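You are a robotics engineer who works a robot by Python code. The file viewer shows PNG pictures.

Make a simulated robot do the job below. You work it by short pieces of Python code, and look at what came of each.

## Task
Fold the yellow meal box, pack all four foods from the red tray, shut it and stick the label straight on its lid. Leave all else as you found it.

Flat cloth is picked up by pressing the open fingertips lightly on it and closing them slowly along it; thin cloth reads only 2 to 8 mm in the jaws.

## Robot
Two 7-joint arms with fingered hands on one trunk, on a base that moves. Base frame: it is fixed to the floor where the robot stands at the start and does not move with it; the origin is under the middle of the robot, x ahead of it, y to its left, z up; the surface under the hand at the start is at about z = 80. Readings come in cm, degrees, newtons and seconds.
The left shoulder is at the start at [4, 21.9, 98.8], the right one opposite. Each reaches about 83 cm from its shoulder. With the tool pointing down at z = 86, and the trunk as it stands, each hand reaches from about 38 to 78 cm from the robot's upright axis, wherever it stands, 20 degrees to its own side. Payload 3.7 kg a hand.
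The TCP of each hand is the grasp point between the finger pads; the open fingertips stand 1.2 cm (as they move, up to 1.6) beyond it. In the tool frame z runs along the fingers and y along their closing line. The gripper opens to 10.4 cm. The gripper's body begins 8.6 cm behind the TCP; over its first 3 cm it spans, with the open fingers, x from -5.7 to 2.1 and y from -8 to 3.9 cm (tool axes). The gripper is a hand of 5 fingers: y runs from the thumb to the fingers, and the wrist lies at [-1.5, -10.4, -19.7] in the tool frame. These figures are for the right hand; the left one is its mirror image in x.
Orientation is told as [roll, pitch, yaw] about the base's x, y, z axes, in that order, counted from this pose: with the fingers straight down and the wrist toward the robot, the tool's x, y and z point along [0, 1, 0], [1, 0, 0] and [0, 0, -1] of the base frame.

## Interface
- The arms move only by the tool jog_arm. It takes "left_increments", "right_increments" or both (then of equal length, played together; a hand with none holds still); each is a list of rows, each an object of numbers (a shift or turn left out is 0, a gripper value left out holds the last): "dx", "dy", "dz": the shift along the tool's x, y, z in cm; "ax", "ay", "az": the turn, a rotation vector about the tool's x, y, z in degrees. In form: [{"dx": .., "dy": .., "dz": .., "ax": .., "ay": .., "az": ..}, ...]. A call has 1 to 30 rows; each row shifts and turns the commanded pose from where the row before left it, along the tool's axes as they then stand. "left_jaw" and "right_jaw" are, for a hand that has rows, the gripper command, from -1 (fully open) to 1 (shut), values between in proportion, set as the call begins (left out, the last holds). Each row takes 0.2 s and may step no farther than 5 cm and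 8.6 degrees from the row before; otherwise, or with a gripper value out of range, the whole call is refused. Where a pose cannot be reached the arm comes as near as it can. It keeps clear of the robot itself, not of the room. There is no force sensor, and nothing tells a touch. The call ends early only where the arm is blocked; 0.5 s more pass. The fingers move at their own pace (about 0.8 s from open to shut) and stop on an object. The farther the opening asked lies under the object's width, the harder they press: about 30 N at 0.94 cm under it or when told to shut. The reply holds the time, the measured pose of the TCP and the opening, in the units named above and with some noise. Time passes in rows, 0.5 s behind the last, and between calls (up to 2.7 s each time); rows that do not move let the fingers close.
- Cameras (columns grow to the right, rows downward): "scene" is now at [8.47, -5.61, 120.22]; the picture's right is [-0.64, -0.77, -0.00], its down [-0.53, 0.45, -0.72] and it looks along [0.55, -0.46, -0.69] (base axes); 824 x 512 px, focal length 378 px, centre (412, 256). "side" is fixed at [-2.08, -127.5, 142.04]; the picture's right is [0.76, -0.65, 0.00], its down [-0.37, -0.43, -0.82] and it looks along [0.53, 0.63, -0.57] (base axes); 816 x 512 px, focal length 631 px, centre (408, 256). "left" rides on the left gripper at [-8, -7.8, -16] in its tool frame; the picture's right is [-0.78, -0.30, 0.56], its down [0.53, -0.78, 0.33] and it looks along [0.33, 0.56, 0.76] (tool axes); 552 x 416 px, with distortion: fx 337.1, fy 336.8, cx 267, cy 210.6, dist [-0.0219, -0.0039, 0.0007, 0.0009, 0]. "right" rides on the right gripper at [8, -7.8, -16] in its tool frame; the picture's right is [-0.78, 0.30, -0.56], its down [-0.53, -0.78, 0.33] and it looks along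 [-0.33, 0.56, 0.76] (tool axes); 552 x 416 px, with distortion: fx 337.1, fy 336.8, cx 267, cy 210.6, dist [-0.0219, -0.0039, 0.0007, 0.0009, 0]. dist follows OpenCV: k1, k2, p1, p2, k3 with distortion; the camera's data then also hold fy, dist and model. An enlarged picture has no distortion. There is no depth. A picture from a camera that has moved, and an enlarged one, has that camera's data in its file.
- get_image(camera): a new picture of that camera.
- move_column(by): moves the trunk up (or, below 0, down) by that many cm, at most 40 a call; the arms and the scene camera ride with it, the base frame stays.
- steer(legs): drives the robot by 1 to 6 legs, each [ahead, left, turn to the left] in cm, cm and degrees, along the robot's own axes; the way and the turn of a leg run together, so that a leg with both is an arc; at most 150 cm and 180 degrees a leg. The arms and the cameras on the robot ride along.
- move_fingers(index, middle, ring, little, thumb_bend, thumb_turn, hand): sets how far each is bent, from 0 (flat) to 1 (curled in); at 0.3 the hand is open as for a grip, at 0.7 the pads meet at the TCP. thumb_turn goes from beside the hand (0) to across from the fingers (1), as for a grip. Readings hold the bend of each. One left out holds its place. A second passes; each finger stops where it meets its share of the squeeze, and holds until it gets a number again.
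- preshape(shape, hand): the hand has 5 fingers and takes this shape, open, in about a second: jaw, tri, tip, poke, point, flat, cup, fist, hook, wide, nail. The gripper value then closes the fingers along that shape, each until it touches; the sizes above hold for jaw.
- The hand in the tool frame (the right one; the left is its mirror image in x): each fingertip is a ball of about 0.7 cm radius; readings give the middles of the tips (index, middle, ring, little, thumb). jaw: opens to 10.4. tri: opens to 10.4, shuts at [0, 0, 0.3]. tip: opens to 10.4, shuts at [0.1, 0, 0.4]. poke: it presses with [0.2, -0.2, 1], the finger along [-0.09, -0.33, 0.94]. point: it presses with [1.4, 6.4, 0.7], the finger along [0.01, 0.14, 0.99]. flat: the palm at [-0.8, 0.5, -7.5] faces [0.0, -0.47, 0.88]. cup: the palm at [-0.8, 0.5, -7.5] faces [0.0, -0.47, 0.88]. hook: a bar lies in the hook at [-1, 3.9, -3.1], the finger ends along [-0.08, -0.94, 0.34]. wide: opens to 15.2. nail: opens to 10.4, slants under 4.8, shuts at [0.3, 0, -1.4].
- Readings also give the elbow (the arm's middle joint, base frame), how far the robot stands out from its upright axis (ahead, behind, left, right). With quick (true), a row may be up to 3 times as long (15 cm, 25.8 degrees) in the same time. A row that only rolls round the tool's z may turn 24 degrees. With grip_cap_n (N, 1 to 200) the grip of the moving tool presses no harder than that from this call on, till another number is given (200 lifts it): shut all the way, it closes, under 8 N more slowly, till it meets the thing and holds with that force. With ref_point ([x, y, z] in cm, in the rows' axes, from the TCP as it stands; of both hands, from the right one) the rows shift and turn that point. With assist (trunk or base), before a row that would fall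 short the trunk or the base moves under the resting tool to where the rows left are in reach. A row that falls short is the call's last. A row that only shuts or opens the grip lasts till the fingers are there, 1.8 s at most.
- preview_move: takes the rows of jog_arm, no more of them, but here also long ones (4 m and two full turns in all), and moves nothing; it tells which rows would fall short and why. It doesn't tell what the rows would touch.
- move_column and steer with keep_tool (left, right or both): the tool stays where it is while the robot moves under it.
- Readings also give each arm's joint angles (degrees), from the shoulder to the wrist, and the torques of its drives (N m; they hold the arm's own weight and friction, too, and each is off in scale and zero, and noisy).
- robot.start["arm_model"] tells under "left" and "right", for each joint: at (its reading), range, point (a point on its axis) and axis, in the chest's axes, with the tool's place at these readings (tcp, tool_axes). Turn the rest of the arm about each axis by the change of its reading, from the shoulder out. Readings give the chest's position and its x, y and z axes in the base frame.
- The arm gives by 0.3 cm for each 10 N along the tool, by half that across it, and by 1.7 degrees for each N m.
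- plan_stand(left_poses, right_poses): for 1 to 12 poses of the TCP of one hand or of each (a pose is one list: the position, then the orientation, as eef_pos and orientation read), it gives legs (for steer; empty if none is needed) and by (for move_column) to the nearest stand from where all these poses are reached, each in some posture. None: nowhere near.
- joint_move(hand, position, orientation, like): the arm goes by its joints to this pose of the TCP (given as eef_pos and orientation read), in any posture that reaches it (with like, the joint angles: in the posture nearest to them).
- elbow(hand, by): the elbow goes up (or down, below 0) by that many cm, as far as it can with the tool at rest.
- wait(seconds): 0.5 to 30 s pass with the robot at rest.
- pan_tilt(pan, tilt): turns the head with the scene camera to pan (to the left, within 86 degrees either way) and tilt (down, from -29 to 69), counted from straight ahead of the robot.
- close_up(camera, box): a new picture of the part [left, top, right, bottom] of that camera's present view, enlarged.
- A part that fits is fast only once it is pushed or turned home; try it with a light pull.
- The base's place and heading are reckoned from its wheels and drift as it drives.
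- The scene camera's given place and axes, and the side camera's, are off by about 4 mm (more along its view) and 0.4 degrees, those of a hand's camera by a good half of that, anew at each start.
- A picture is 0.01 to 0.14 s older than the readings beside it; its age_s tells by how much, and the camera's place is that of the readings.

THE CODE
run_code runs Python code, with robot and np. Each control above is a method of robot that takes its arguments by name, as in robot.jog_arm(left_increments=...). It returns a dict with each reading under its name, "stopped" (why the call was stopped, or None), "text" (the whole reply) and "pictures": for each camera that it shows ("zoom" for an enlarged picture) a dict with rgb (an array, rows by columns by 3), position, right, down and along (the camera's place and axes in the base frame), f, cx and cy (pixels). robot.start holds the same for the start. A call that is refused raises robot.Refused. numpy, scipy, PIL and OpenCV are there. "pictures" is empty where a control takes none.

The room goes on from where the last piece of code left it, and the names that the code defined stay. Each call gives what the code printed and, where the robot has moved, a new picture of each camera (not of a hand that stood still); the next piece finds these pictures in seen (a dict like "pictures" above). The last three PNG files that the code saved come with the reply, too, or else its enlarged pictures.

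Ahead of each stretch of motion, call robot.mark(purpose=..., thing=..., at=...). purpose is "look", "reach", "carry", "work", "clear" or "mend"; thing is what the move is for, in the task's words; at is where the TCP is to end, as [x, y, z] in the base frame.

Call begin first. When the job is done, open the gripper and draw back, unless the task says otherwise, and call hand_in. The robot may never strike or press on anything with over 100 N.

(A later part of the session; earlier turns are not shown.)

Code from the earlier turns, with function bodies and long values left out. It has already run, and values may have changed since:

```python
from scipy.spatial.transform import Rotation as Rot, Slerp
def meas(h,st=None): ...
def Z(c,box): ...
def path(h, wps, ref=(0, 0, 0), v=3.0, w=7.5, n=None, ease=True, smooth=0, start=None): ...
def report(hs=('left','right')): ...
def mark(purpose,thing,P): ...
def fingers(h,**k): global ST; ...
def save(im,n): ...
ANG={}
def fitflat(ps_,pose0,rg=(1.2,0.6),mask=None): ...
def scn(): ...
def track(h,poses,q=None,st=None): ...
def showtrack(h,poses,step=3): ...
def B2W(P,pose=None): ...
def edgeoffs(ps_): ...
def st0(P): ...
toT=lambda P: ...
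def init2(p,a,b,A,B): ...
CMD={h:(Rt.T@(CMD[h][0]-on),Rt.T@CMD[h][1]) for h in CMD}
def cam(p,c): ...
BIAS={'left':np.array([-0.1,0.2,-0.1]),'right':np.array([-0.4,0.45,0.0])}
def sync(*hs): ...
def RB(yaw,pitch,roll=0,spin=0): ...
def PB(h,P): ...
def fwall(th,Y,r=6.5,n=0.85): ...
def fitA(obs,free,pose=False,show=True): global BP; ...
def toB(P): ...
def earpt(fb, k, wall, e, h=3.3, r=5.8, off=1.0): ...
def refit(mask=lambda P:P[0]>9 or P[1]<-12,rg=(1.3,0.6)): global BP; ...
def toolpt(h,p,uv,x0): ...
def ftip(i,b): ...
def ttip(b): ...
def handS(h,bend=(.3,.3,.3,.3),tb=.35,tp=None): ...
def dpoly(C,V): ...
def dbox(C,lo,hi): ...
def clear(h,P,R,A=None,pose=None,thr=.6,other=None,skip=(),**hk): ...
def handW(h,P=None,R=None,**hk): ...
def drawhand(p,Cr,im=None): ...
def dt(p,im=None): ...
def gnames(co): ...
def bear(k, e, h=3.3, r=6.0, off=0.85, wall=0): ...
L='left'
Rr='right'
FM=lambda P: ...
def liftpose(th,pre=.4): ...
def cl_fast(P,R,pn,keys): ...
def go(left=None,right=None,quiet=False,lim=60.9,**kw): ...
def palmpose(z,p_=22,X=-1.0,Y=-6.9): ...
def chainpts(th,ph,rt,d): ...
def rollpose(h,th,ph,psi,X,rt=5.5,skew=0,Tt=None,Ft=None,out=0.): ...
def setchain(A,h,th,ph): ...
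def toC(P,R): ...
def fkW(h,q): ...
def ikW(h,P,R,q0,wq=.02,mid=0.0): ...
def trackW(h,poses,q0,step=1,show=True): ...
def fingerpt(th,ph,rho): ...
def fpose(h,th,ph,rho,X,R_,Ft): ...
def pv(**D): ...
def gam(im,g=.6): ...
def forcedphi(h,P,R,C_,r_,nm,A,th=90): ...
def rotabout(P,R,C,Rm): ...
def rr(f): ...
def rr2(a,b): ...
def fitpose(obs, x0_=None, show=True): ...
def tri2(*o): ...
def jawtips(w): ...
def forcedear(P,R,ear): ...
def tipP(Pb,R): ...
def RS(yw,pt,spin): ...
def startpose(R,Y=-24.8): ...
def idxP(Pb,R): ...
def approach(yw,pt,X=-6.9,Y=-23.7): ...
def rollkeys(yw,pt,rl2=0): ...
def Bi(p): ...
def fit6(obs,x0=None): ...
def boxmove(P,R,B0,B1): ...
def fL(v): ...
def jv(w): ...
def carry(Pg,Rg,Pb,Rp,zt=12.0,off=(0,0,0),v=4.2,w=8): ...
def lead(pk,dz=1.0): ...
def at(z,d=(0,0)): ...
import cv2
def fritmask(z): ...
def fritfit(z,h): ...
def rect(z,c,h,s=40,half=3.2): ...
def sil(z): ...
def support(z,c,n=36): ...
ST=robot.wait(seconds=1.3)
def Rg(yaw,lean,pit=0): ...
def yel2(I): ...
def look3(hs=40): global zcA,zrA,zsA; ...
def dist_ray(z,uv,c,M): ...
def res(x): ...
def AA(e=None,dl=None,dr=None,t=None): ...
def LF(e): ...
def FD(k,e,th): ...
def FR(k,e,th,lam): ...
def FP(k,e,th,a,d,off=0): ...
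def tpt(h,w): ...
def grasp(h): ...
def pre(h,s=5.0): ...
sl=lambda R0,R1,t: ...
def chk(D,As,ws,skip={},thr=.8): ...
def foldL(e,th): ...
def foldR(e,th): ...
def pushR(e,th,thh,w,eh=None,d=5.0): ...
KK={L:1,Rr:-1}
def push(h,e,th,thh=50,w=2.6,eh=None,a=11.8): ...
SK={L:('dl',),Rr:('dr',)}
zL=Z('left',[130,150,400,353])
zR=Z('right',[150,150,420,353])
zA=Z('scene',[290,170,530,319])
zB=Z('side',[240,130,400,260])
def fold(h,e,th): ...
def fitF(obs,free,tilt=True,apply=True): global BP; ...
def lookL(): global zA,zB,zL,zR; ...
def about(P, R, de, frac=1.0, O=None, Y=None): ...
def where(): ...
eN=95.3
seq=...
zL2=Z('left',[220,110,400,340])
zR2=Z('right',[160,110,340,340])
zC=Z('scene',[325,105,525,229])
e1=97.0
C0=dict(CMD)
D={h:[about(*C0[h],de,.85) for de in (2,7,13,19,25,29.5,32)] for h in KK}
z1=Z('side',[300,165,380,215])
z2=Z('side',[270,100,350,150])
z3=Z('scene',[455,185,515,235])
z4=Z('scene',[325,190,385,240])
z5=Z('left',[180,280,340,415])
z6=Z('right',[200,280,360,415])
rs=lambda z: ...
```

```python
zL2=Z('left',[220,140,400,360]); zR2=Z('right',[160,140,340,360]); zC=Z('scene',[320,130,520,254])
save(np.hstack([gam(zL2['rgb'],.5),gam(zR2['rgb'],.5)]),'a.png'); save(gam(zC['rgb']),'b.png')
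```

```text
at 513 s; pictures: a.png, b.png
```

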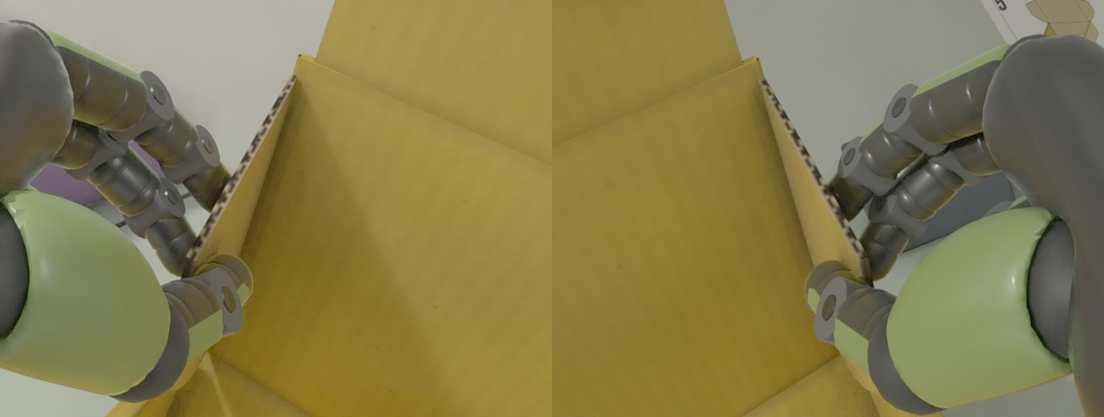

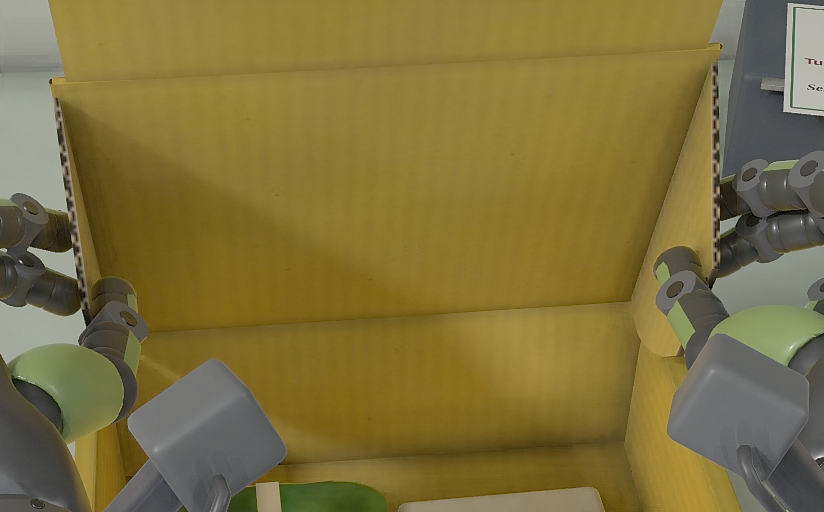

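```python
obs=[(zA,(592,396),'f',1),(zA,(583,458),'box',(-8.3,-12.35,0)),
 (zC,(718,48),'lid',1),(zC,(54,82),'lid',2),(zC,(712,268),'dr',5),(zC,(90,314),'dl',5),(zC,(632,301),'lid',0),(zC,(61,100),'dl',6),(zC,(713,64),'dr',6),
 (zB,(293,483),'box',(-8.33,-12.45,0)),(zB,(520,430),'box',(8.33,-12.45,0)),(zB,(520,328),'sr',2),(zB,(275,385),'sr',3),(zB,(420,132),'lid',1),
 (zL2,(302,58),'lid',2),(zL2,(298,80),'dl',6),(zL2,(196,260),'dl',5),(zL2,(210,350),'lid',3),(zR2,(756-552,60),'lid',1),(zR2,(760-552,82),'dr',6),(zR2,(857-552,258),'dr',5)]
fitF(obs,['lid','dl','dr'],apply=False); fitF(obs,['lid','dl','dr'],tilt=False)
e1=180-ANG['b']-ANG['lid']; print(e1); where()
for fr in (.85,.6):
    D={h:[about(*CMD[h],de,fr) for de in np.linspace(3,e1-42,7)] for h in KK}
    print(fr,pv(left=D[L],right=D[Rr])); showtrack(L,D[L],6); showtrack(Rr,D[Rr],6)
    chk({h:D[h][-1:] for h in KK},AA(44,95,95),{L:.3,Rr:.3},SK)
```

```text
pose [16.28 -2.22  3.16 -0.05  0.11 -0.62] {'lid': 25.0, 'dl': 95.3, 'dr': 94.7} res [0.5  0.14 0.27 0.07 0.17 0.31 0.15 0.25 0.01 0.23 0.32 0.23 0.1  0.06
 0.21 0.11 0.07 0.17 0.05 0.27 0.08]
pose [16.23 -2.25  3.06  0.    0.   -0.  ] {'lid': 25.6, 'dl': 95.3, 'dr': 94.6} res [0.6  0.08 0.26 0.07 0.16 0.31 0.17 0.24 0.01 0.17 0.28 0.23 0.24 0.09
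 0.24 0.08 0.07 0.14 0.05 0.27 0.08]
68.94402988284818
left [11.28  5.32  0.1 ] [[12.06, 3.45, 0.75], [10.45, 4.99, 1.06], [11.18, 5.79, -0.78]]
right [11.26  5.11 -0.12] [[12.1, 3.38, 0.49], [10.61, 4.72, 0.8], [11.23, 5.73, -0.83]]
0.85 7 every row is in reach
0 [  65.   32.  -89.  123.  -26. -104.  145.] elb [-8. 37. 16.] wr [-7.  7. 16.] e 0.0 swd 32.6
6 [  58.   29. -103.  111.  -56. -108.  159.] elb [-9. 35. 12.] wr [-8.  7.  4.] e 0.0 swd 38.1
6 [  58.   29. -103.  111.  -56. -108.  159.] elb [-9. 35. 12.] wr [-8.  7.  4.] e 0.0 swd 38.1
0 [  79.   43. -103.  124.  -21.  -88.  159.] elb [-11. -42.  23.] wr [ -6. -14.  16.] e 0.0 swd 32.2
6 [  66.   38. -111.  112.  -54.  -97.  172.] elb [-12. -40.  17.] wr [ -7. -14.   4.] e 0.3 swd 37.6
6 [  66.   38. -111.  112.  -54.  -97.  172.] elb [-12. -40.  17.] wr [ -7. -14.   4.] e 0.3 swd 37.6
0 left {'f:thenar': 0.79, 'table:wrist': 0.27} other 8.0
0 right {'table:wrist': -0.37} other 8.0
0.6 7 every row is in reach
0 [  65.   32.  -89.  123.  -25. -105.  145.] elb [-8. 37. 16.] wr [-7.  7. 16.] e 0.0 swd 32.5
6 [  59.   30. -101.  115.  -49. -107.  156.] elb [-9. 36. 13.] wr [-9.  7.  6.] e 0.0 swd 36.0
6 [  59.   30. -101.  115.  -49. -107.  156.] elb [-9. 36. 13.] wr [-9.  7.  6.] e 0.0 swd 36.0
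0 [  79.   43. -103.  124.  -19.  -88.  158.] elb [-11. -42.  23.] wr [ -6. -14.  16.] e 0.0 swd 32.1
6 [  69.   40. -111.  117.  -46.  -95.  169.] elb [-12. -41.  18.] wr [ -7. -14.   6.] e 0.0 swd 35.5
6 [  69.   40. -111.  117.  -46.  -95.  169.] elb [-12. -41.  18.] wr [ -7. -14.   6.] e 0.0 swd 35.5
at 513 s; pictures: scene, side
```

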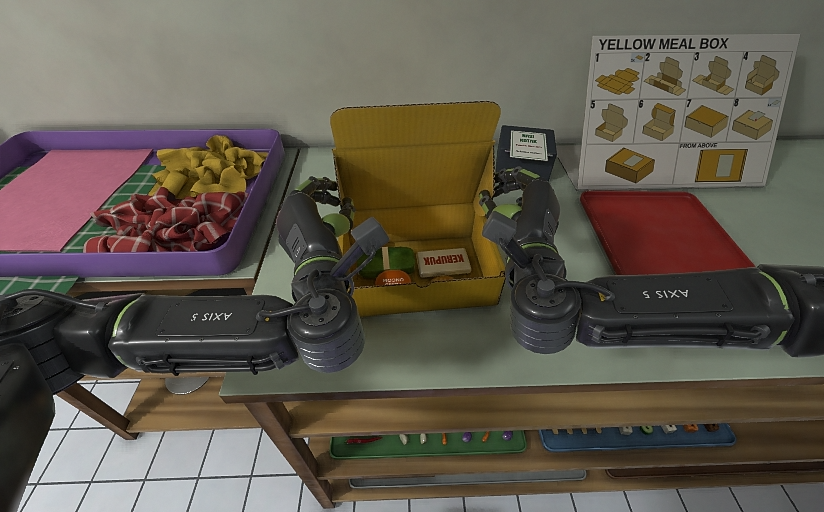

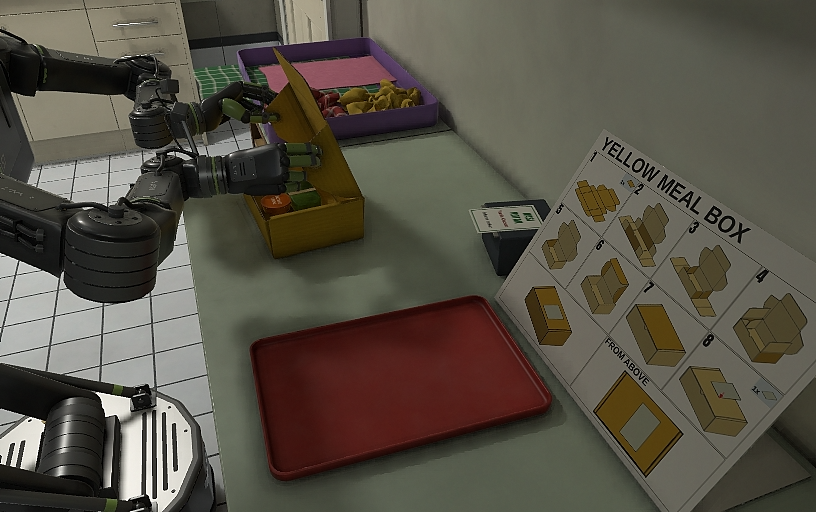

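```python
C0=dict(CMD)
D={h:[about(*C0[h],de,.6) for de in (2,6.5,11.5,16.5,20.5,22.5)] for h in KK}
chk({h:D[h][-1:] for h in KK},AA(47,95,95),{L:.3,Rr:.3},SK,thr=1.2)
mark('work','lid of the box',D[Rr][-1][0])
go(left=D[L],right=D[Rr])
ANG.update(AA(e1-21,95,95)); lookL()
```

```text
left tcp [13.05  8.48 12.54] err [-0.09  0.45  0.35] [ 0.  -0.5  1. ] w 1.42 q [50.3, 31.5, -88.4, 118.5, -51.5, -101.4, 147.3] elb [-11.  37.  10.]
    tips [[14.04, 9.35, 14.21], [13.62, 9.39, 11.98], [6.92, 11.51, 10.98], [6.47, 12.25, 10.07], [12.82, 7.7, 12.32]] tq [8.99, -2.55, 3.17, 3.83, -0.45, 2.1, -0.05]
right tcp [ 14.36 -13.06  12.47] err [-0.17 -0.44  0.35] [ 0.5 -0.7 -1.1] w 1.45 q [60.6, 42.4, -97.8, 119.4, -46.1, -89.8, 161.2] elb [-14. -42.  15.]
    tips [[15.44, -13.83, 14.14], [15.04, -13.97, 12.11], [8.6, -16.72, 10.96], [8.33, -17.52, 9.99], [13.95, -12.28, 12.24]] tq [14.09, -4.03, 2.57, 5.11, -1.06, 2.27, -0.34]
at 514 s; pictures: scene, right, left, side, a.png, b.png, c.png
```

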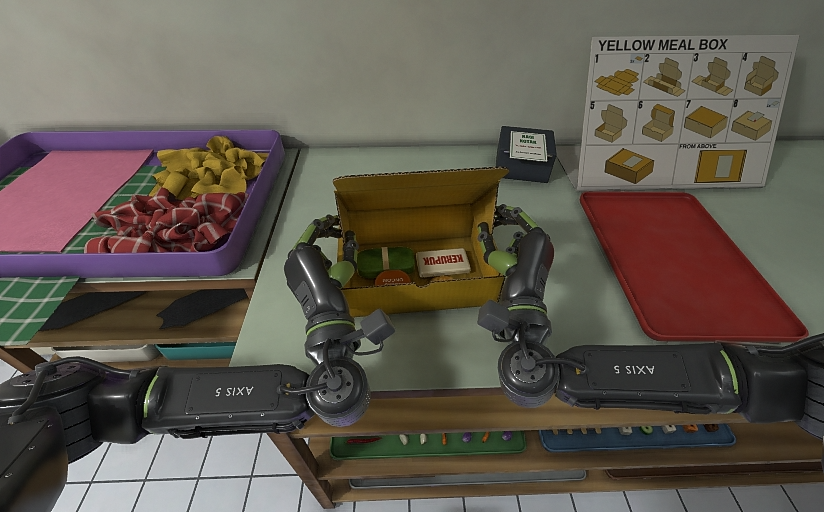

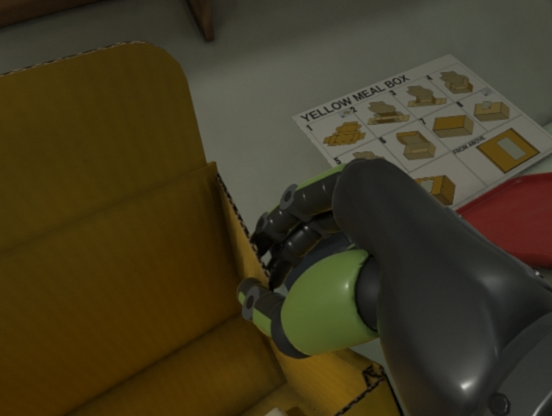

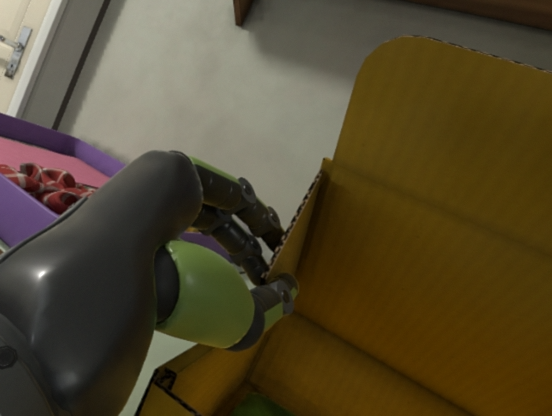

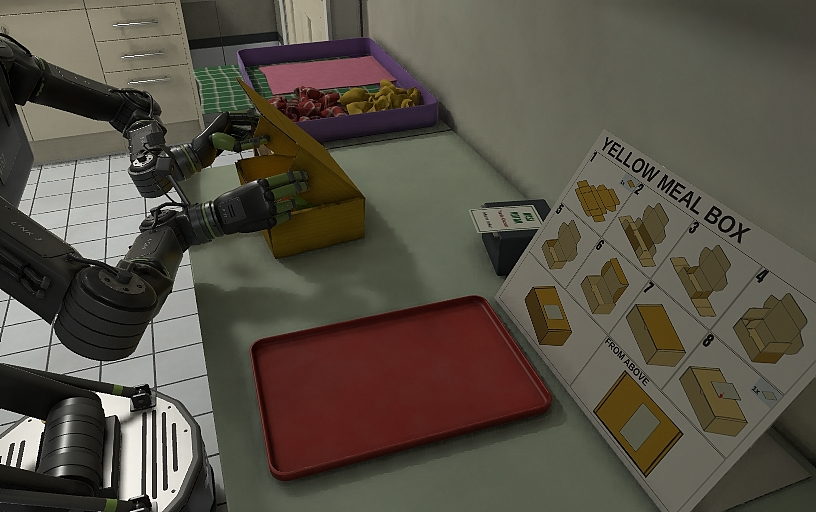

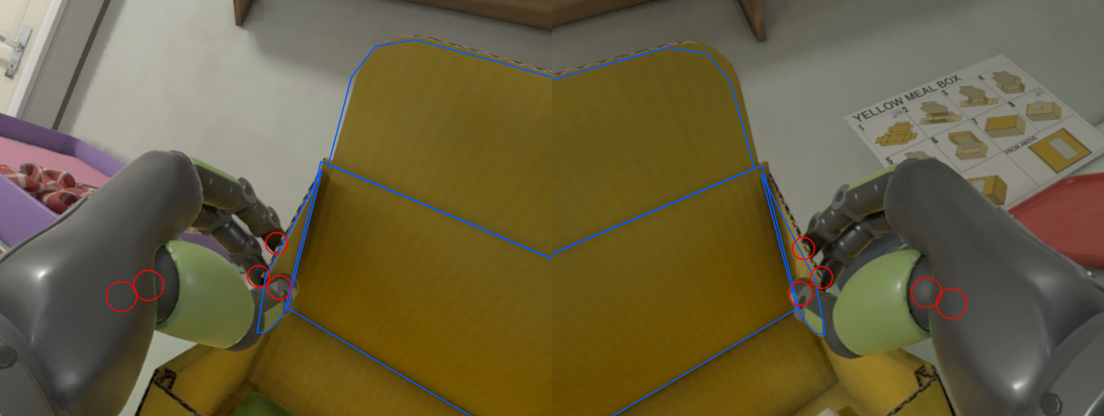

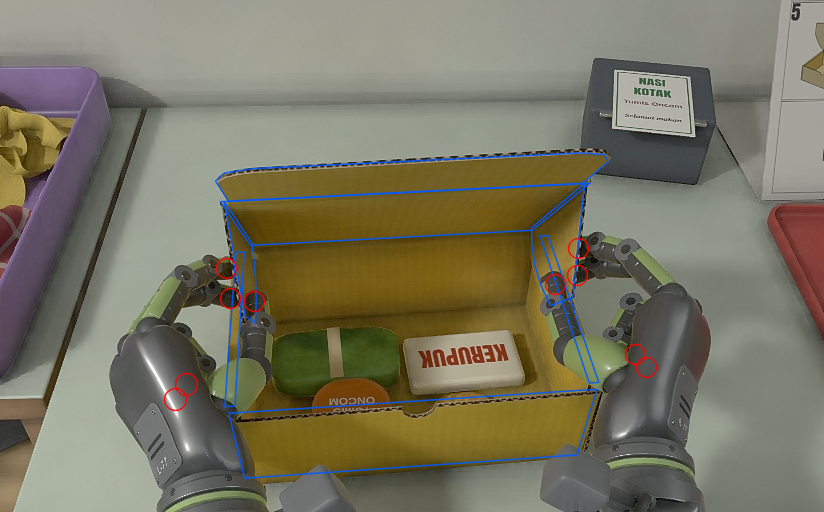

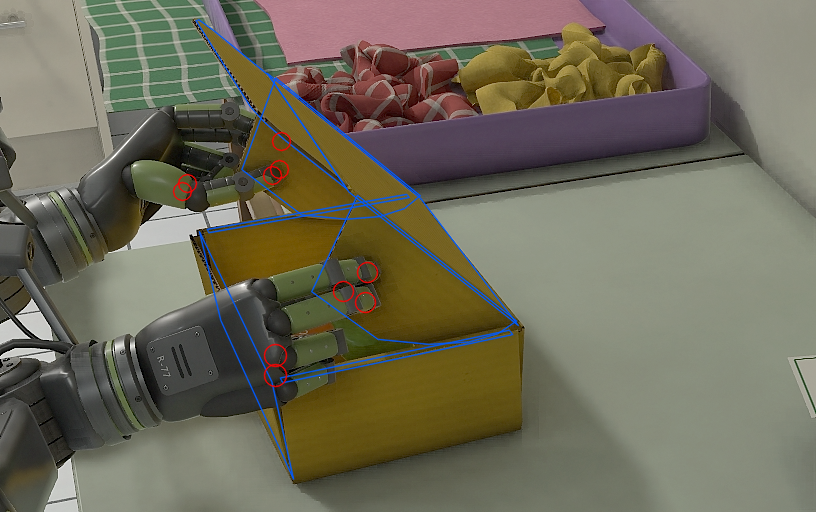

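```python
obs=[(zA,(593,395),'f',1),(zA,(584,457),'box',(-8.3,-12.35,0)),(zA,(586,181),'lid',1),(zA,(223,202),'lid',2),(zA,(531,231),'lid',0),(zA,(255,245),'lid',3),
 (zB,(294,483),'box',(-8.33,-12.45,0)),(zB,(521,430),'box',(8.33,-12.45,0)),(zB,(521,328),'sr',2),(zB,(355,194),'lid',1),(zB,(314,292),'dr',5),(zB,(379,339),'dr',4),
 (zL,(325,159),'lid',2),(zL,(268,273),'dl',5),(zR,(765-552,162),'lid',1),(zR,(817-552,271),'dr',5)]
fitF(obs,['lid','dl','dr'],tilt=False); e1=180-ANG['b']-ANG['lid']; print(e1); where()
z2=Z('side',[262,125,322,165]); z4=Z('scene',[325,215,385,265]); z5=Z('left',[170,300,330,415])
save(np.hstack([rs(z2),rs(z4),rs(z5)]),'a.png')
for t in (50,60,70,80,90): print(t,{k:v for k,v in clear(L,*meas(L),AA(e1,t=t),tp=ST['left_fingertips'],thr=1.2).items() if 'tuck' in k})
def TK(e,th,l,off,Y=0):
    O,u,Yb,m=LF(e); c,s=np.cos(np.radians(th)),np.sin(np.radians(th)); return O+15.95*u+l*(u*c+m*s)+off*(u*s-m*c)+Y*Yb
wT=6.0; tT=tpt(Rr,wT); g=np.linalg.norm((tT[0]+tT[1])/2-tT[4])
def onlid(e,th,l):
    T=toB(TK(e,th,l,.9)); O,u,Yb,m=LF(e); ss=np.linspace(0,12,241); Fp=np.array([toB(O+(15.95-s)*u-.85*m) for s in ss]); i=np.argmin(abs(np.linalg.norm(Fp-T,axis=1)-g)); d=Fp[i]-T
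    return ss[i],np.degrees(np.arctan2(d[2],d[0])),T.round(1),toB(TK(e,th,7.25,.14)).round(2)
for e,th,l in ((48,0,5.3),(48,30,5.3),(48,60,5),(48,70,5),(44,80,4.8),(39,92,4.8),(34,102,4.8),(30,108,4.8),(26,108,4.8),(22,104,4.8),(20,102,4.6)): print(e,th,l,onlid(e,th,l))
```

```text
pose [16.25 -2.31  3.28  0.    0.   -0.  ] {'lid': 45.9, 'dl': 94.5, 'dr': 93.2} res [0.55 0.12 0.3  0.22 0.16 0.33 0.18 0.28 0.23 0.29 0.05 0.07 0.12 0.08
 0.22 0.22]
48.638108246465386
left [11.    5.5   0.14] [[11.56, 3.56, 0.8], [10.16, 5.33, 1.0], [11.01, 5.9, -0.6]]
right [10.9   5.51 -0.32] [[11.46, 3.59, 0.41], [10.21, 5.23, 0.62], [10.96, 5.98, -1.1]]
50 {}
60 {}
70 {}
80 {}
90 {}
48 0 5.3 (np.float64(2.15), np.float64(-48.3845296595845), array([-4.7,  0. , 24.3]), array([-6.61, -0.  , 25.25]))
48 30 5.3 (np.float64(1.9000000000000001), np.float64(-26.59394208556247), array([-6.6,  0. , 22.3]), array([-8.71, -0.  , 22.14]))
48 60 5 (np.float64(2.5), np.float64(-8.70163726416199), array([-6.9,  0. , 19.6]), array([-8.98, -0.  , 18.4 ]))
48 70 5 (np.float64(2.75), np.float64(-3.3540938491174637), array([-6.8, -0. , 18.7]), array([-8.64,  0.  , 17.18]))
44 80 4.8 (np.float64(3.4000000000000004), np.float64(2.6354620405545512), array([-7.1,  0. , 16.9]), array([-8.61,  0.  , 14.85]))
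39 92 4.8 (np.float64(4.1000000000000005), np.float64(10.604891227421449), array([-7.2, -0. , 14.7]), array([-8.06, -0.  , 12.25]))
34 102 4.8 (np.float64(4.9), np.float64(16.162004803669966), array([-7. , -0. , 12.7]), array([-7.26, -0.  , 10.17]))
30 108 4.8 (np.float64(5.45), np.float64(19.732234959931063), array([-6.9, -0. , 11.4]), array([-6.65, -0.  ,  8.83]))
26 108 4.8 (np.float64(5.45), np.float64(23.73223495993109), array([-7.1,  0. , 10.3]), array([-6.67,  0.  ,  7.75]))
22 104 4.8 (np.float64(5.050000000000001), np.float64(28.247132557488), array([-7.5, -0. ,  9.3]), array([-7.12,  0.  ,  6.73]))
20 102 4.6 (np.float64(5.050000000000001), np.float64(28.064288709477683), array([-7.7,  0. ,  8.9]), array([-7.32,  0.  ,  6.21]))
at 514 s; pictures: a.png
```

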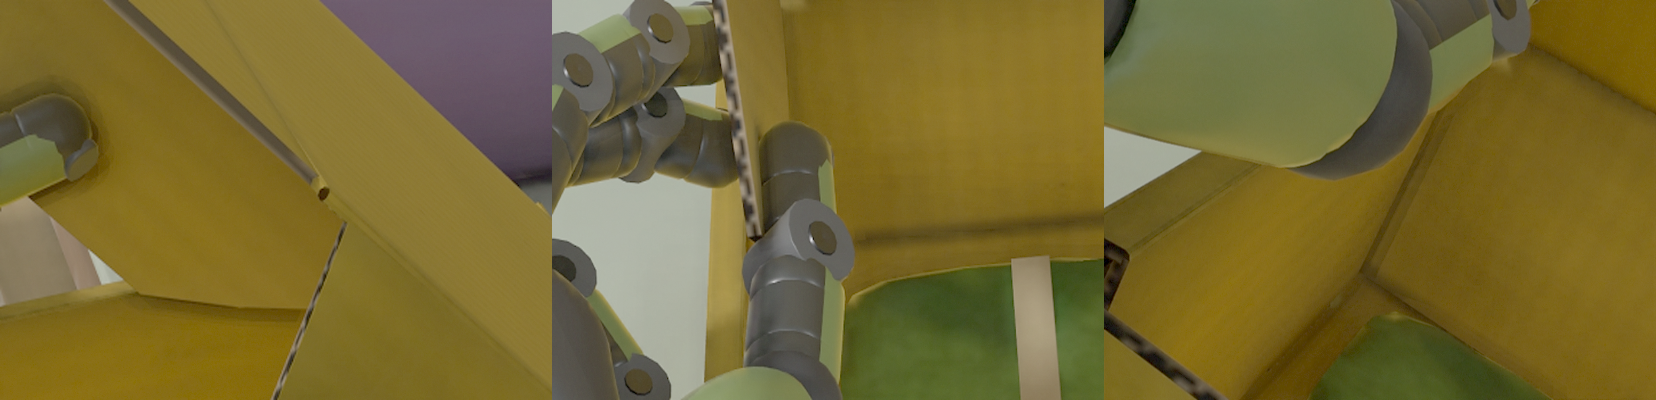

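```python
for t in (95,100,105,110): print(t,{k:v for k,v in clear(L,*meas(L),AA(e1,t=t),tp=ST['left_fingertips'],thr=1.5).items() if 'tuck' in k})
BIAS[Rr]=np.array([-0.12,0.0,0.15]); BIAS[L]=np.array([-0.1,0.25,0.2])
YT=2.5
def thumbAt(e,th,l,pit,off=.92):
    R=RB(0,pit); return TK(e,th,l,off,YT)-R@tT[4]-BIAS[Rr],R
P0,R0_=CMD[Rr]; P1,R1=thumbAt(e1,0,5.2,-4,2.3)
print(P1, np.degrees(Rot.from_matrix(R0_.T@R1).magnitude()))
zb=-R0_[:,2]
wps=[(P0+zb*2.2+[0,-.3,.5],sl(R0_,R1,.03)),(P0+[-5,-4.2,4.5],sl(R0_,R1,.22)),(np.array([7.0,-16.5,24.0]),sl(R0_,R1,.55)),(np.array([9.5,-11,30.0]),sl(R0_,R1,.8)),(P1+[-1.2,-3,2.6],sl(R0_,R1,.95)),(P1,R1)]
pT=path(Rr,wps,v=3.6,w=8.2,smooth=1)
print(len(pT),pv(right=pT)); chk({Rr:pT},AA(e1,92,88),{Rr:[2.5]+[6]*len(pT)},thr=1.0); showtrack(Rr,pT,3)
sw=[thumbAt(e1,th,5.2-0.4*th/95,-4+12*max(0,th-50)/45) for th in np.linspace(0,95,9)]
print('sweep'); chk({Rr:sw},[AA(e1,92,88,th) for th in np.linspace(0,95,9)],{Rr:6},thr=.7); showtrack(Rr,pT+sw,24)
```

```text
95 {}
100 {'tuck:thumb1': 1.18}
105 {'tuck:index': 1.45, 'tuck:thumb1': 0.93, 'tuck:thumb': 1.03}
110 {'tuck:index': 1.24, 'tuck:thumb1': 0.68, 'tuck:thumb': 0.68}
[16.55  0.21 25.18] 90.47542017062217
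15 15 right hand would fall short: row 5, 6, 7 (row 5: joint 4 at its end (1 is at the shoulder); short by 1.4 cm and 5.0 degrees; another posture of the arm reaches the last pose; with assist the robot looks for a place from which the rows are in reach)
0 right {'dr:index': 0.25, 'dr:indextip': -0.21, 'dr:middletip': 0.77} other 8.7
0 [ 62.  46. -98. 124. -45. -88. 160.] elb [-15. -44.  17.] wr [ -9. -16.   9.] e 0.0 swd 32.3
3 [ 79.  64. -96. 143. -12. -73. 138.] elb [-20. -50.  25.] wr [-12. -22.  21.] e 0.0 swd 23.5
6 [104.  65. -89. 141.  41. -70. 106.] elb [-21. -50.  32.] wr [-11. -22.  34.] e 0.0 swd 24.4
9 [118.  45. -86. 116.  75. -79.  81.] elb [-14. -43.  39.] wr [ -4. -16.  46.] e 0.0 swd 35.6
12 [116.  23. -89.  90.  82. -82.  67.] elb [ -8. -32.  41.] wr [ 4. -7. 47.] e 0.0 swd 46.0
14 [114.  13. -91.  78.  83. -83.  62.] elb [ -6. -27.  40.] wr [ 8. -2. 46.] e 0.0 swd 49.9
sweep
0 right {'tuck:thumb': 0.57, 'tuck:thumbtip': 0.22} other 12.1
1 right {'tuck:thumb': 0.67, 'tuck:thumbtip': 0.22} other 11.3
2 right {'tuck:thumbtip': 0.22} other 10.6
3 right {'tuck:thumbtip': 0.22} other 9.9
4 right {'tuck:thumbtip': 0.22} other 9.2
5 right {'tuck:thumbtip': 0.22} other 8.8
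6 right {'lid:indextip': 0.62, 'lid:middletip': 0.62, 'tuck:thumbtip': 0.22} other 8.5
7 right {'lid:indextip': 0.52, 'lid:middletip': 0.52, 'tuck:thumbtip': 0.22} other 8.0
8 right {'lid:indextip': 0.61, 'lid:middletip': 0.61, 'tuck:ring1': 0.7, 'tuck:ring': 0.7, 'tuck:thumbtip': 0.22} other 7.5
0 [ 62.  46. -98. 124. -45. -88. 160.] elb [-15. -44.  17.] wr [ -9. -16.   9.] e 0.0 swd 32.3
23 [110.  19. -98. 102.  63. -76.  84.] elb [ -6. -31.  38.] wr [ 1. -2. 36.] e 0.0 swd 41.6
at 514 s; pictures: scene, side
```

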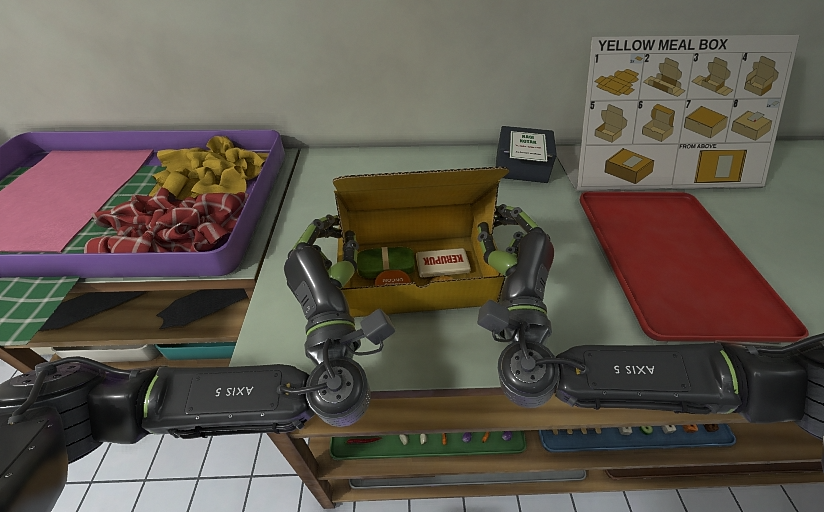

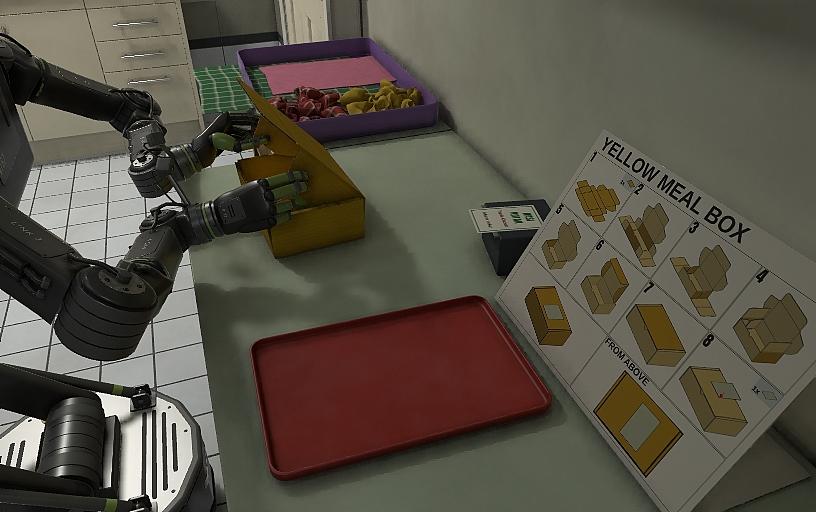

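```python
wT=5.4; tT=tpt(Rr,wT); g=np.linalg.norm((tT[0]+tT[1])/2-tT[4])
P1,R1=thumbAt(e1,0,5.2,-4,2.3)
wps=[(P0+zb*2.0+[0,-.6,.5],sl(R0_,R1,.03)),(np.array([12.0,-19.0,15.5]),sl(R0_,R1,.2)),(np.array([14.5,-20.5,23.5]),sl(R0_,R1,.5)),(np.array([16.5,-15.5,29.0]),sl(R0_,R1,.76)),(P1+[0,-4,2.6],sl(R0_,R1,.95)),(P1,R1)]
pT=path(Rr,wps,v=3.6,w=8.2,smooth=1)
print(len(pT),pv(right=pT)); chk({Rr:pT},AA(e1,92,88),{Rr:[2.5]+[wT]*len(pT)},thr=1.0); showtrack(Rr,pT,3)
for e,th,l in ((48,95,5),(48,106,5),(40,106,5),(32,106,5),(26,106,5),(23,104,4.8)):
    s_,pit,T_,tip_=onlid(e,th,l); P,R=thumbAt(e,th,l,pit); print(e,th,round(s_,1),round(pit,1),T_,tip_,clear(Rr,P+BIAS[Rr],R,AA(e,90,90,th),tp=tT,thr=.9))
```

```text
15 15 every row is in reach
0 right {'dr:index': 0.64, 'dr:indextip': 0.18, 'dr:thumb': 0.65, 'dr:thumbtip': 0.61} other 9.0
1 right {'dr:thumbtip': 0.68} other 11.8
0 [ 62.  47. -98. 123. -44. -87. 160.] elb [-15. -44.  17.] wr [ -9. -16.   9.] e 0.0 swd 32.5
3 [ 81.  67. -97. 135. -11. -63. 139.] elb [-22. -50.  26.] wr [ -9. -24.  21.] e 0.0 swd 27.0
6 [107.  64. -96. 125.  44. -56.  97.] elb [-21. -49.  32.] wr [ -4. -26.  35.] e 0.0 swd 32.0
9 [119.  44. -95. 103.  76. -68.  71.] elb [-14. -42.  40.] wr [  2. -19.  45.] e 0.0 swd 41.1
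12 [119.  22. -96.  86.  86. -77.  64.] elb [ -9. -32.  43.] wr [ 6. -7. 47.] e 0.0 swd 47.3
14 [118.  13. -97.  79.  87. -79.  62.] elb [ -7. -27.  42.] wr [ 7. -2. 46.] e 0.0 swd 49.7
48 95 3.0 11.6 [-5.9  0.  16.7] [-6.91  0.   14.56] {'lid:index': 0.64, 'lid:indextip': 0.1, 'lid:middle': 0.67, 'lid:middletip': 0.1, 'lid:ring1': 0.64, 'lid:ring': 0.64, 'tuck:ring1': 0.64, 'tuck:ring': 0.64, 'tuck:thumb': 0.74, 'tuck:thumbtip': 0.22}
48 106 4.0 11.4 [-5.3  0.  16. ] [-5.82  0.   13.69] {'lid:index': 0.63, 'lid:indextip': 0.09, 'lid:middle': 0.66, 'lid:middletip': 0.09, 'lid:ring1': 0.17, 'lid:ring': 0.17, 'tuck:ring1': 0.03, 'tuck:ring': 0.03, 'tuck:thumb': 0.67, 'tuck:thumbtip': 0.22}
40 106 4.0 19.4 [-6.3 -0.  14. ] [-6.48  0.   11.6 ] {'lid:index': 0.63, 'lid:indextip': 0.09, 'lid:middle': 0.66, 'lid:middletip': 0.09, 'lid:ring1': 0.17, 'lid:ring': 0.17, 'tuck:ring1': 0.03, 'tuck:ring': 0.03, 'tuck:thumb': 0.67, 'tuck:thumbtip': 0.22}
32 106 4.0 27.4 [-7.   0.  11.8] [-6.85  0.    9.44] {'lid:index': 0.63, 'lid:indextip': 0.09, 'lid:middle': 0.66, 'lid:middletip': 0.09, 'lid:ring1': 0.17, 'lid:ring': 0.17, 'tuck:ring1': 0.03, 'tuck:ring': 0.03, 'tuck:thumb': 0.67, 'tuck:thumbtip': 0.22}
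26 106 4.0 33.4 [-7.3  0.  10.1] [-6.92  0.    7.79] {'lid:index': 0.63, 'lid:indextip': 0.09, 'lid:middle': 0.66, 'lid:middletip': 0.09, 'lid:ring1': 0.17, 'lid:ring': 0.17, 'tuck:ring1': 0.03, 'tuck:ring': 0.03, 'tuck:thumb': 0.67, 'tuck:thumbtip': 0.22}
23 104 4.0 33.7 [-7.5  0.   9.5] [-7.14  0.    7.01] {'lid:index': 0.66, 'lid:indextip': 0.09, 'lid:middle': 0.69, 'lid:middletip': 0.09, 'lid:ring1': 0.36, 'lid:ring': 0.36, 'tuck:ring1': 0.21, 'tuck:ring': 0.21, 'tuck:thumb': 0.67, 'tuck:thumbtip': 0.22}
at 514 s; pictures: scene, side
```

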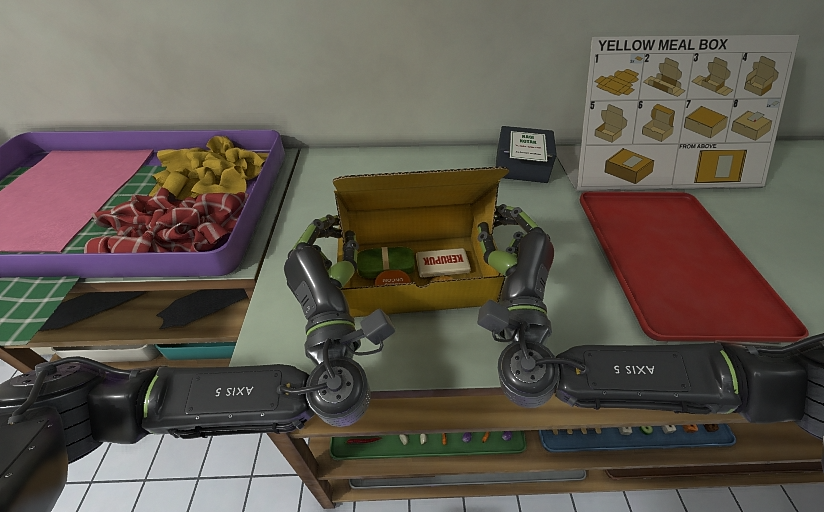

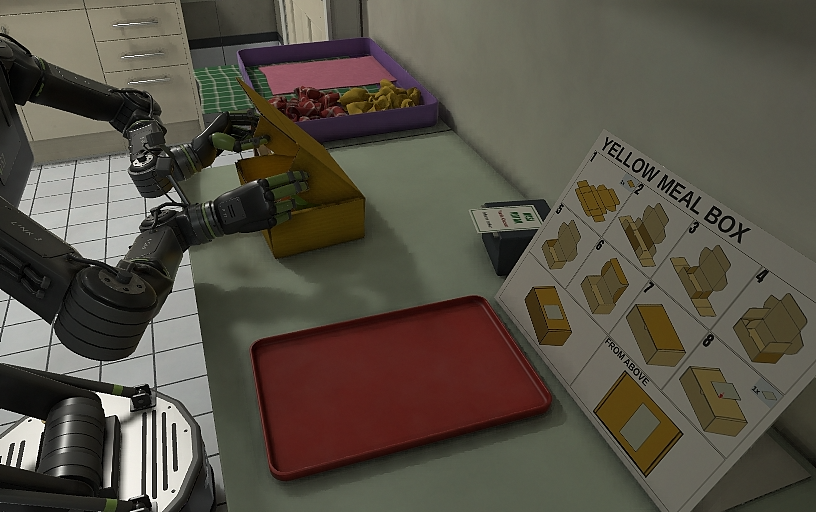

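```python
mark('reach','front tuck of the lid',P1)
fingers(L,index=0.48)
Yb=LF(90)[2]; PL0,RL0=CMD[L]
pl=[(PL0+Yb*d,RL0) for d in (0.3,0.6,0.7)]
go(left=pl,right=[(P0+(pT[0][0]-P0)*.15,R0_)]+pT,right_jaw=jv(wT))
ANG.update(AA(e1,90,88)); lookL()
```

```text
left [0.53, 0.7, 1.0, 1.0, 0.63, 1.0] [[-0.81, 2.81, 0.37], [1.02, 0.7, 0.3], [2.56, -0.51, -6.51], [3.7, -0.56, -7.04], [-0.4, -0.8, 0.07]]
left tcp [12.9   8.86 12.27] err [-0.2   0.14  0.08] [0.1 0.1 0.2] w 2.65 q [45.5, 32.6, -83.5, 119.4, -53.6, -97.0, 145.3] elb [-13.  37.   9.]
    tips [[14.39, 10.77, 14.82], [13.4, 9.69, 11.66], [6.79, 11.98, 10.78], [6.35, 12.73, 9.87], [12.59, 8.12, 12.2]] tq [8.62, 1.53, 4.46, 3.4, -0.59, -0.12, 0.1]
right tcp [15.89  0.48 25.2 ] err [-0.36  0.29  0.  ] [ 0.1  0.  -0.2] w 5.4 q [116.7, 12.8, -94.6, 80.3, 85.9, -80.6, 64.1] elb [ -7. -27.  42.]
    tips [[19.17, 1.57, 24.63], [19.33, -0.17, 24.57], [15.65, -1.98, 30.78], [15.7, -3.19, 31.37], [12.34, 0.32, 25.17]] tq [22.28, 1.28, 5.07, -1.95, -0.97, 0.43, 0.05]
at 519 s; pictures: scene, right, left, side, a.png, b.png, c.png
```

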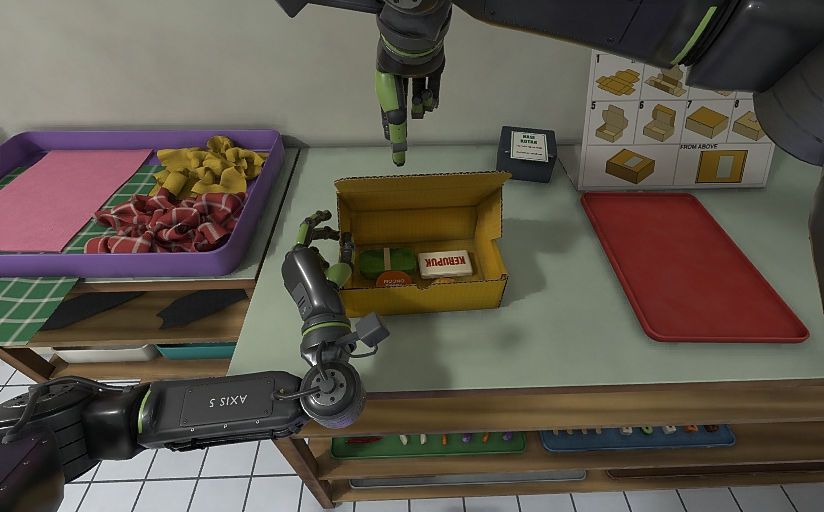

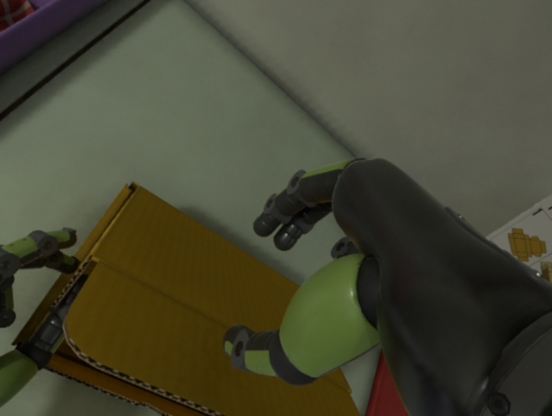

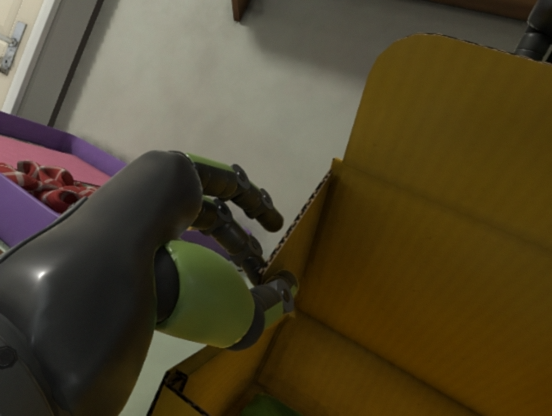

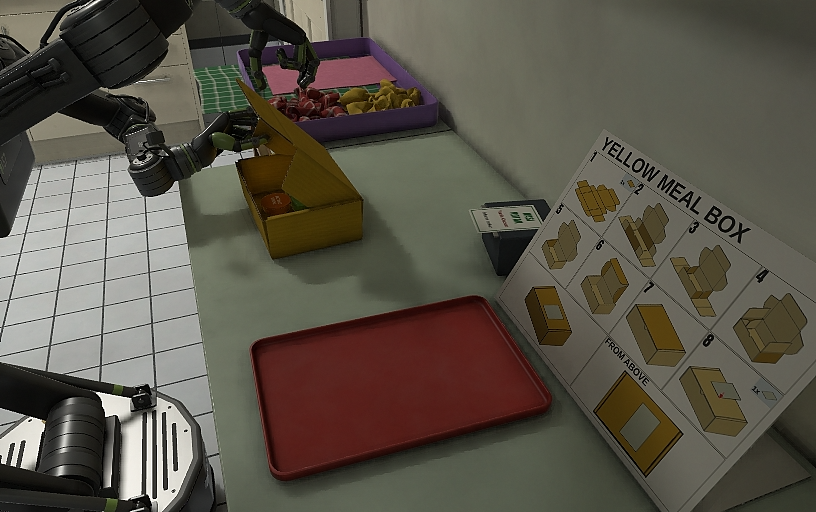

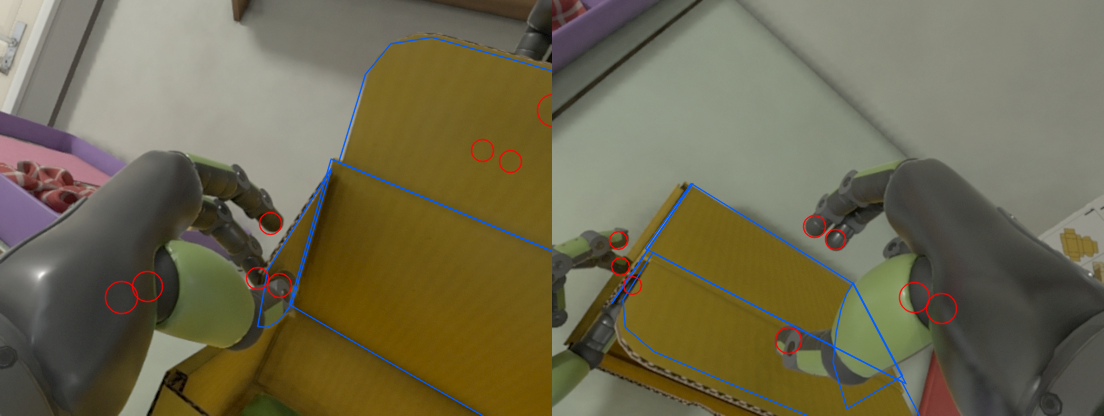

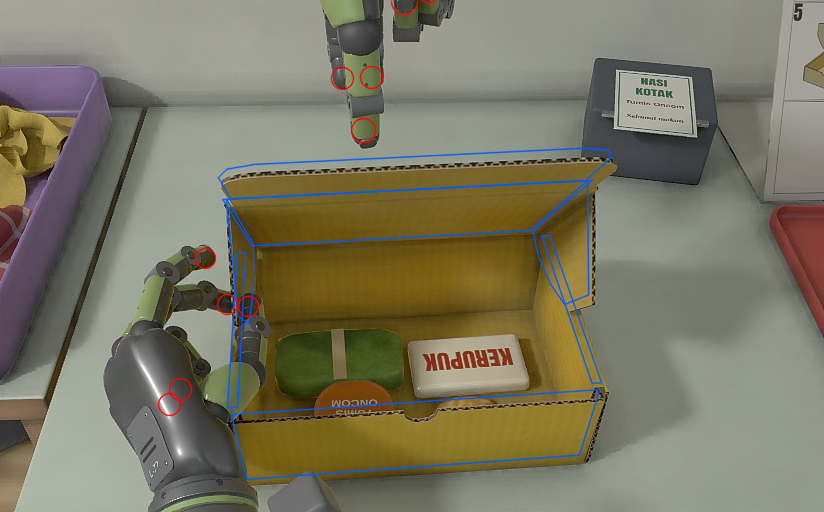

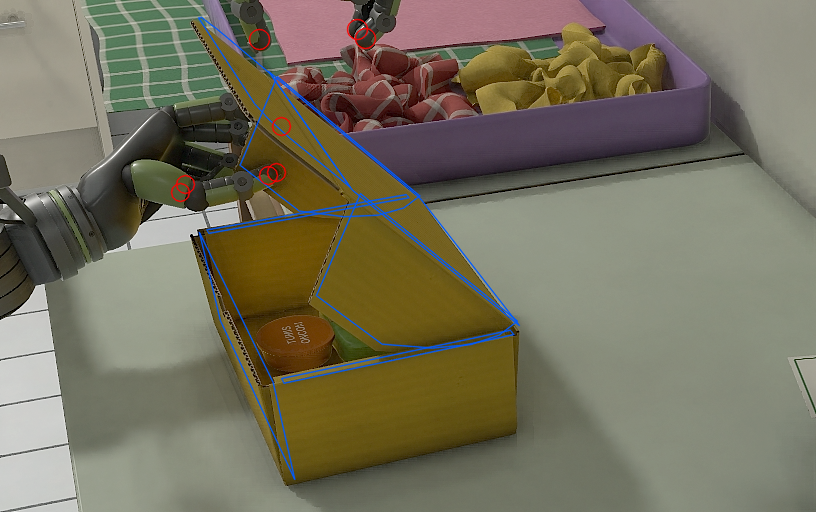

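```python
obs=[(zA,(599,399),'f',1),(zA,(590,461),'box',(-8.3,-12.35,0)),(zA,(595,189),'lid',1),(zA,(226,204),'lid',2),(zA,(534,232),'lid',0),(zA,(257,245),'lid',3),(zA,(590,304),'dr',5),
 (zB,(288,486),'box',(-8.33,-12.45,0)),(zB,(516,433),'box',(8.33,-12.45,0)),(zB,(516,331),'sr',2),(zB,(346,197),'lid',1),(zB,(309,301),'dr',5),(zB,(377,350),'dr',4),
 (zL,(334,159),'lid',2),(zL,(266,272),'dl',5),(zR,(686-552,184),'lid',3),(zR,(643-552,259),'lid',2)]
fitF(obs,['lid','dl','dr'],tilt=False); e1=180-ANG['b']-ANG['lid']; print(e1); where()
BIAS[Rr]=np.array([-0.25,0.2,0.08]); YT=3.0
ths=[0,6,17,29,41,53,65,77,89,99,105]
def pitS(th): return -4+12.5*max(0,th-55)/50
sw=[thumbAt(e1,th,5.2-0.75*th/105,pitS(th),.92 if th else 1.2) for th in ths]
chk({Rr:sw},[AA(e1,t=th) for th in ths],{Rr:wT},thr=.55); print(pv(right=sw))
```

```text
pose [15.92 -2.44  3.13  0.    0.   -0.  ] {'lid': 46.8, 'dl': 89.7, 'dr': 88.4} res [0.42 0.29 0.11 0.18 0.23 0.38 0.14 0.09 0.31 0.15 0.18 0.08 0.15 0.23
 0.19 0.52 0.13]
47.742431832854166
left [10.76  5.37  0.17] [[11.58, 2.49, 2.0], [9.94, 5.38, 0.96], [10.95, 5.67, -0.56]]
right [ 18.63  -5.6  -14.01] [[15.96, -7.71, -14.86], [15.87, -7.67, -13.11], [20.99, -2.95, -14.12]]
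0 right {'tuck:thumbtip': 0.5} other 11.9
1 right {'tuck:thumbtip': 0.22} other 11.5
2 right {'tuck:thumbtip': 0.22} other 10.9
3 right {'tuck:thumbtip': 0.22} other 10.2
4 right {'tuck:thumbtip': 0.22} other 9.7
5 right {'tuck:thumbtip': 0.22} other 9.0
6 right {'lid:indextip': 0.28, 'lid:middletip': 0.28, 'tuck:thumbtip': 0.22} other 8.6
7 right {'lid:indextip': 0.1, 'lid:middletip': 0.1, 'tuck:thumbtip': 0.22} other 8.3
8 right {'lid:indextip': 0.11, 'lid:middletip': 0.11, 'tuck:thumbtip': 0.22} other 7.8
9 right {'lid:indextip': 0.25, 'lid:middletip': 0.25, 'tuck:thumbtip': 0.22} other 7.5
10 right {'lid:indextip': 0.4, 'lid:middletip': 0.4, 'tuck:ring1': 0.54, 'tuck:ring': 0.54, 'tuck:thumbtip': 0.22} other 7.3
11 every row is in reach
at 519 s; pictures: scene, side
```

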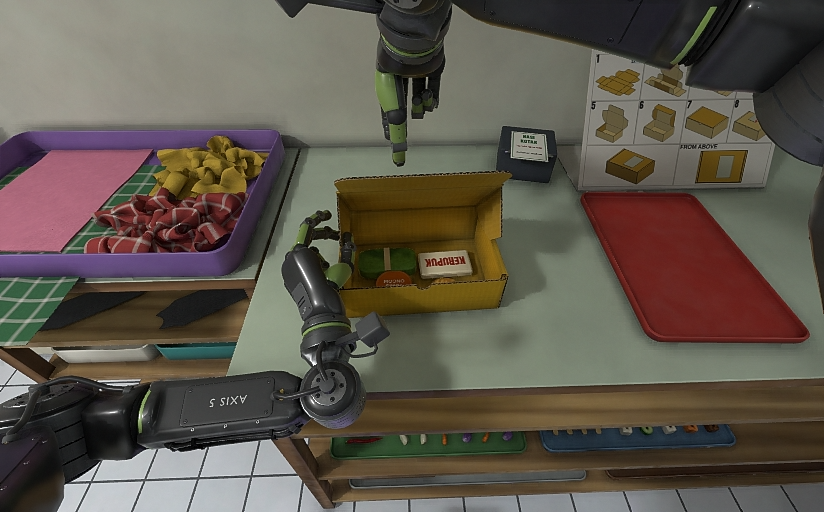

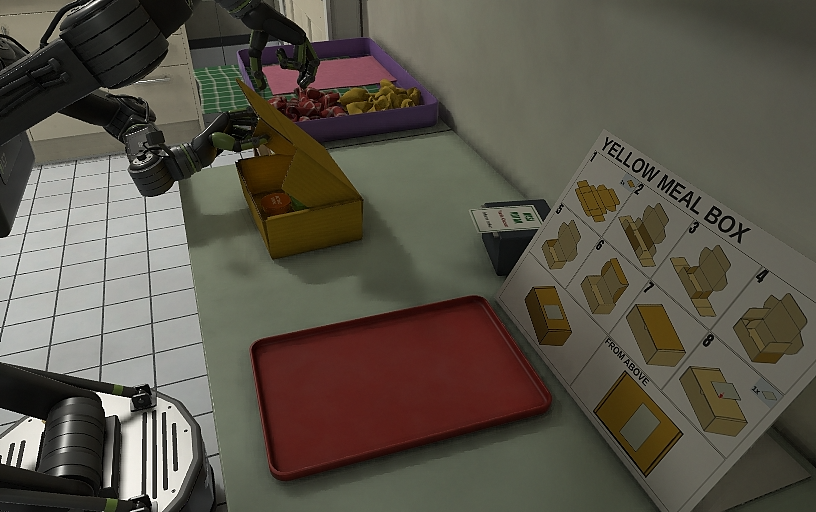

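```python
def pitS(th): return -3+13*max(0,th-50)/55
sw=[thumbAt(e1,th,5.85-1.4*th/105,pitS(th),.92 if th else 1.2) for th in ths]
mark('work','front tuck of the lid',sw[-1][0])
go(right=sw)
report([L]); ANG['tuck']=105; lookL()
```

```text
right tcp [14.04  0.39 17.62] err [-0.21  0.13  0.35] [0.2 0.2 0.1] w 5.18 q [113.1, 18.0, -102.3, 103.8, 62.7, -73.8, 88.2] elb [ -7. -30.  40.]
    tips [[17.37, 1.49, 17.86], [17.54, -0.25, 17.82], [12.49, -2.15, 22.94], [12.41, -3.36, 23.51], [10.92, 0.33, 16.81]] tq [16.63, -1.08, 3.25, -0.83, -0.45, 0.03, -0.07]
left tcp [13.03  8.8  12.13] err [-0.07  0.08 -0.06] [0.1 0.1 0.2] w 3.09 q [45.5, 32.6, -83.5, 119.4, -53.5, -97.0, 145.3] elb [-13.  37.   9.]
    tips [[14.51, 10.71, 14.68], [13.31, 9.53, 11.43], [6.92, 11.92, 10.64], [6.48, 12.67, 9.73], [12.81, 7.88, 11.64]] tq [12.04, 0.8, 6.68, 4.61, -2.19, -0.07, 0.26]
at 522 s; pictures: scene, right, left, side, a.png, b.png, c.png
```

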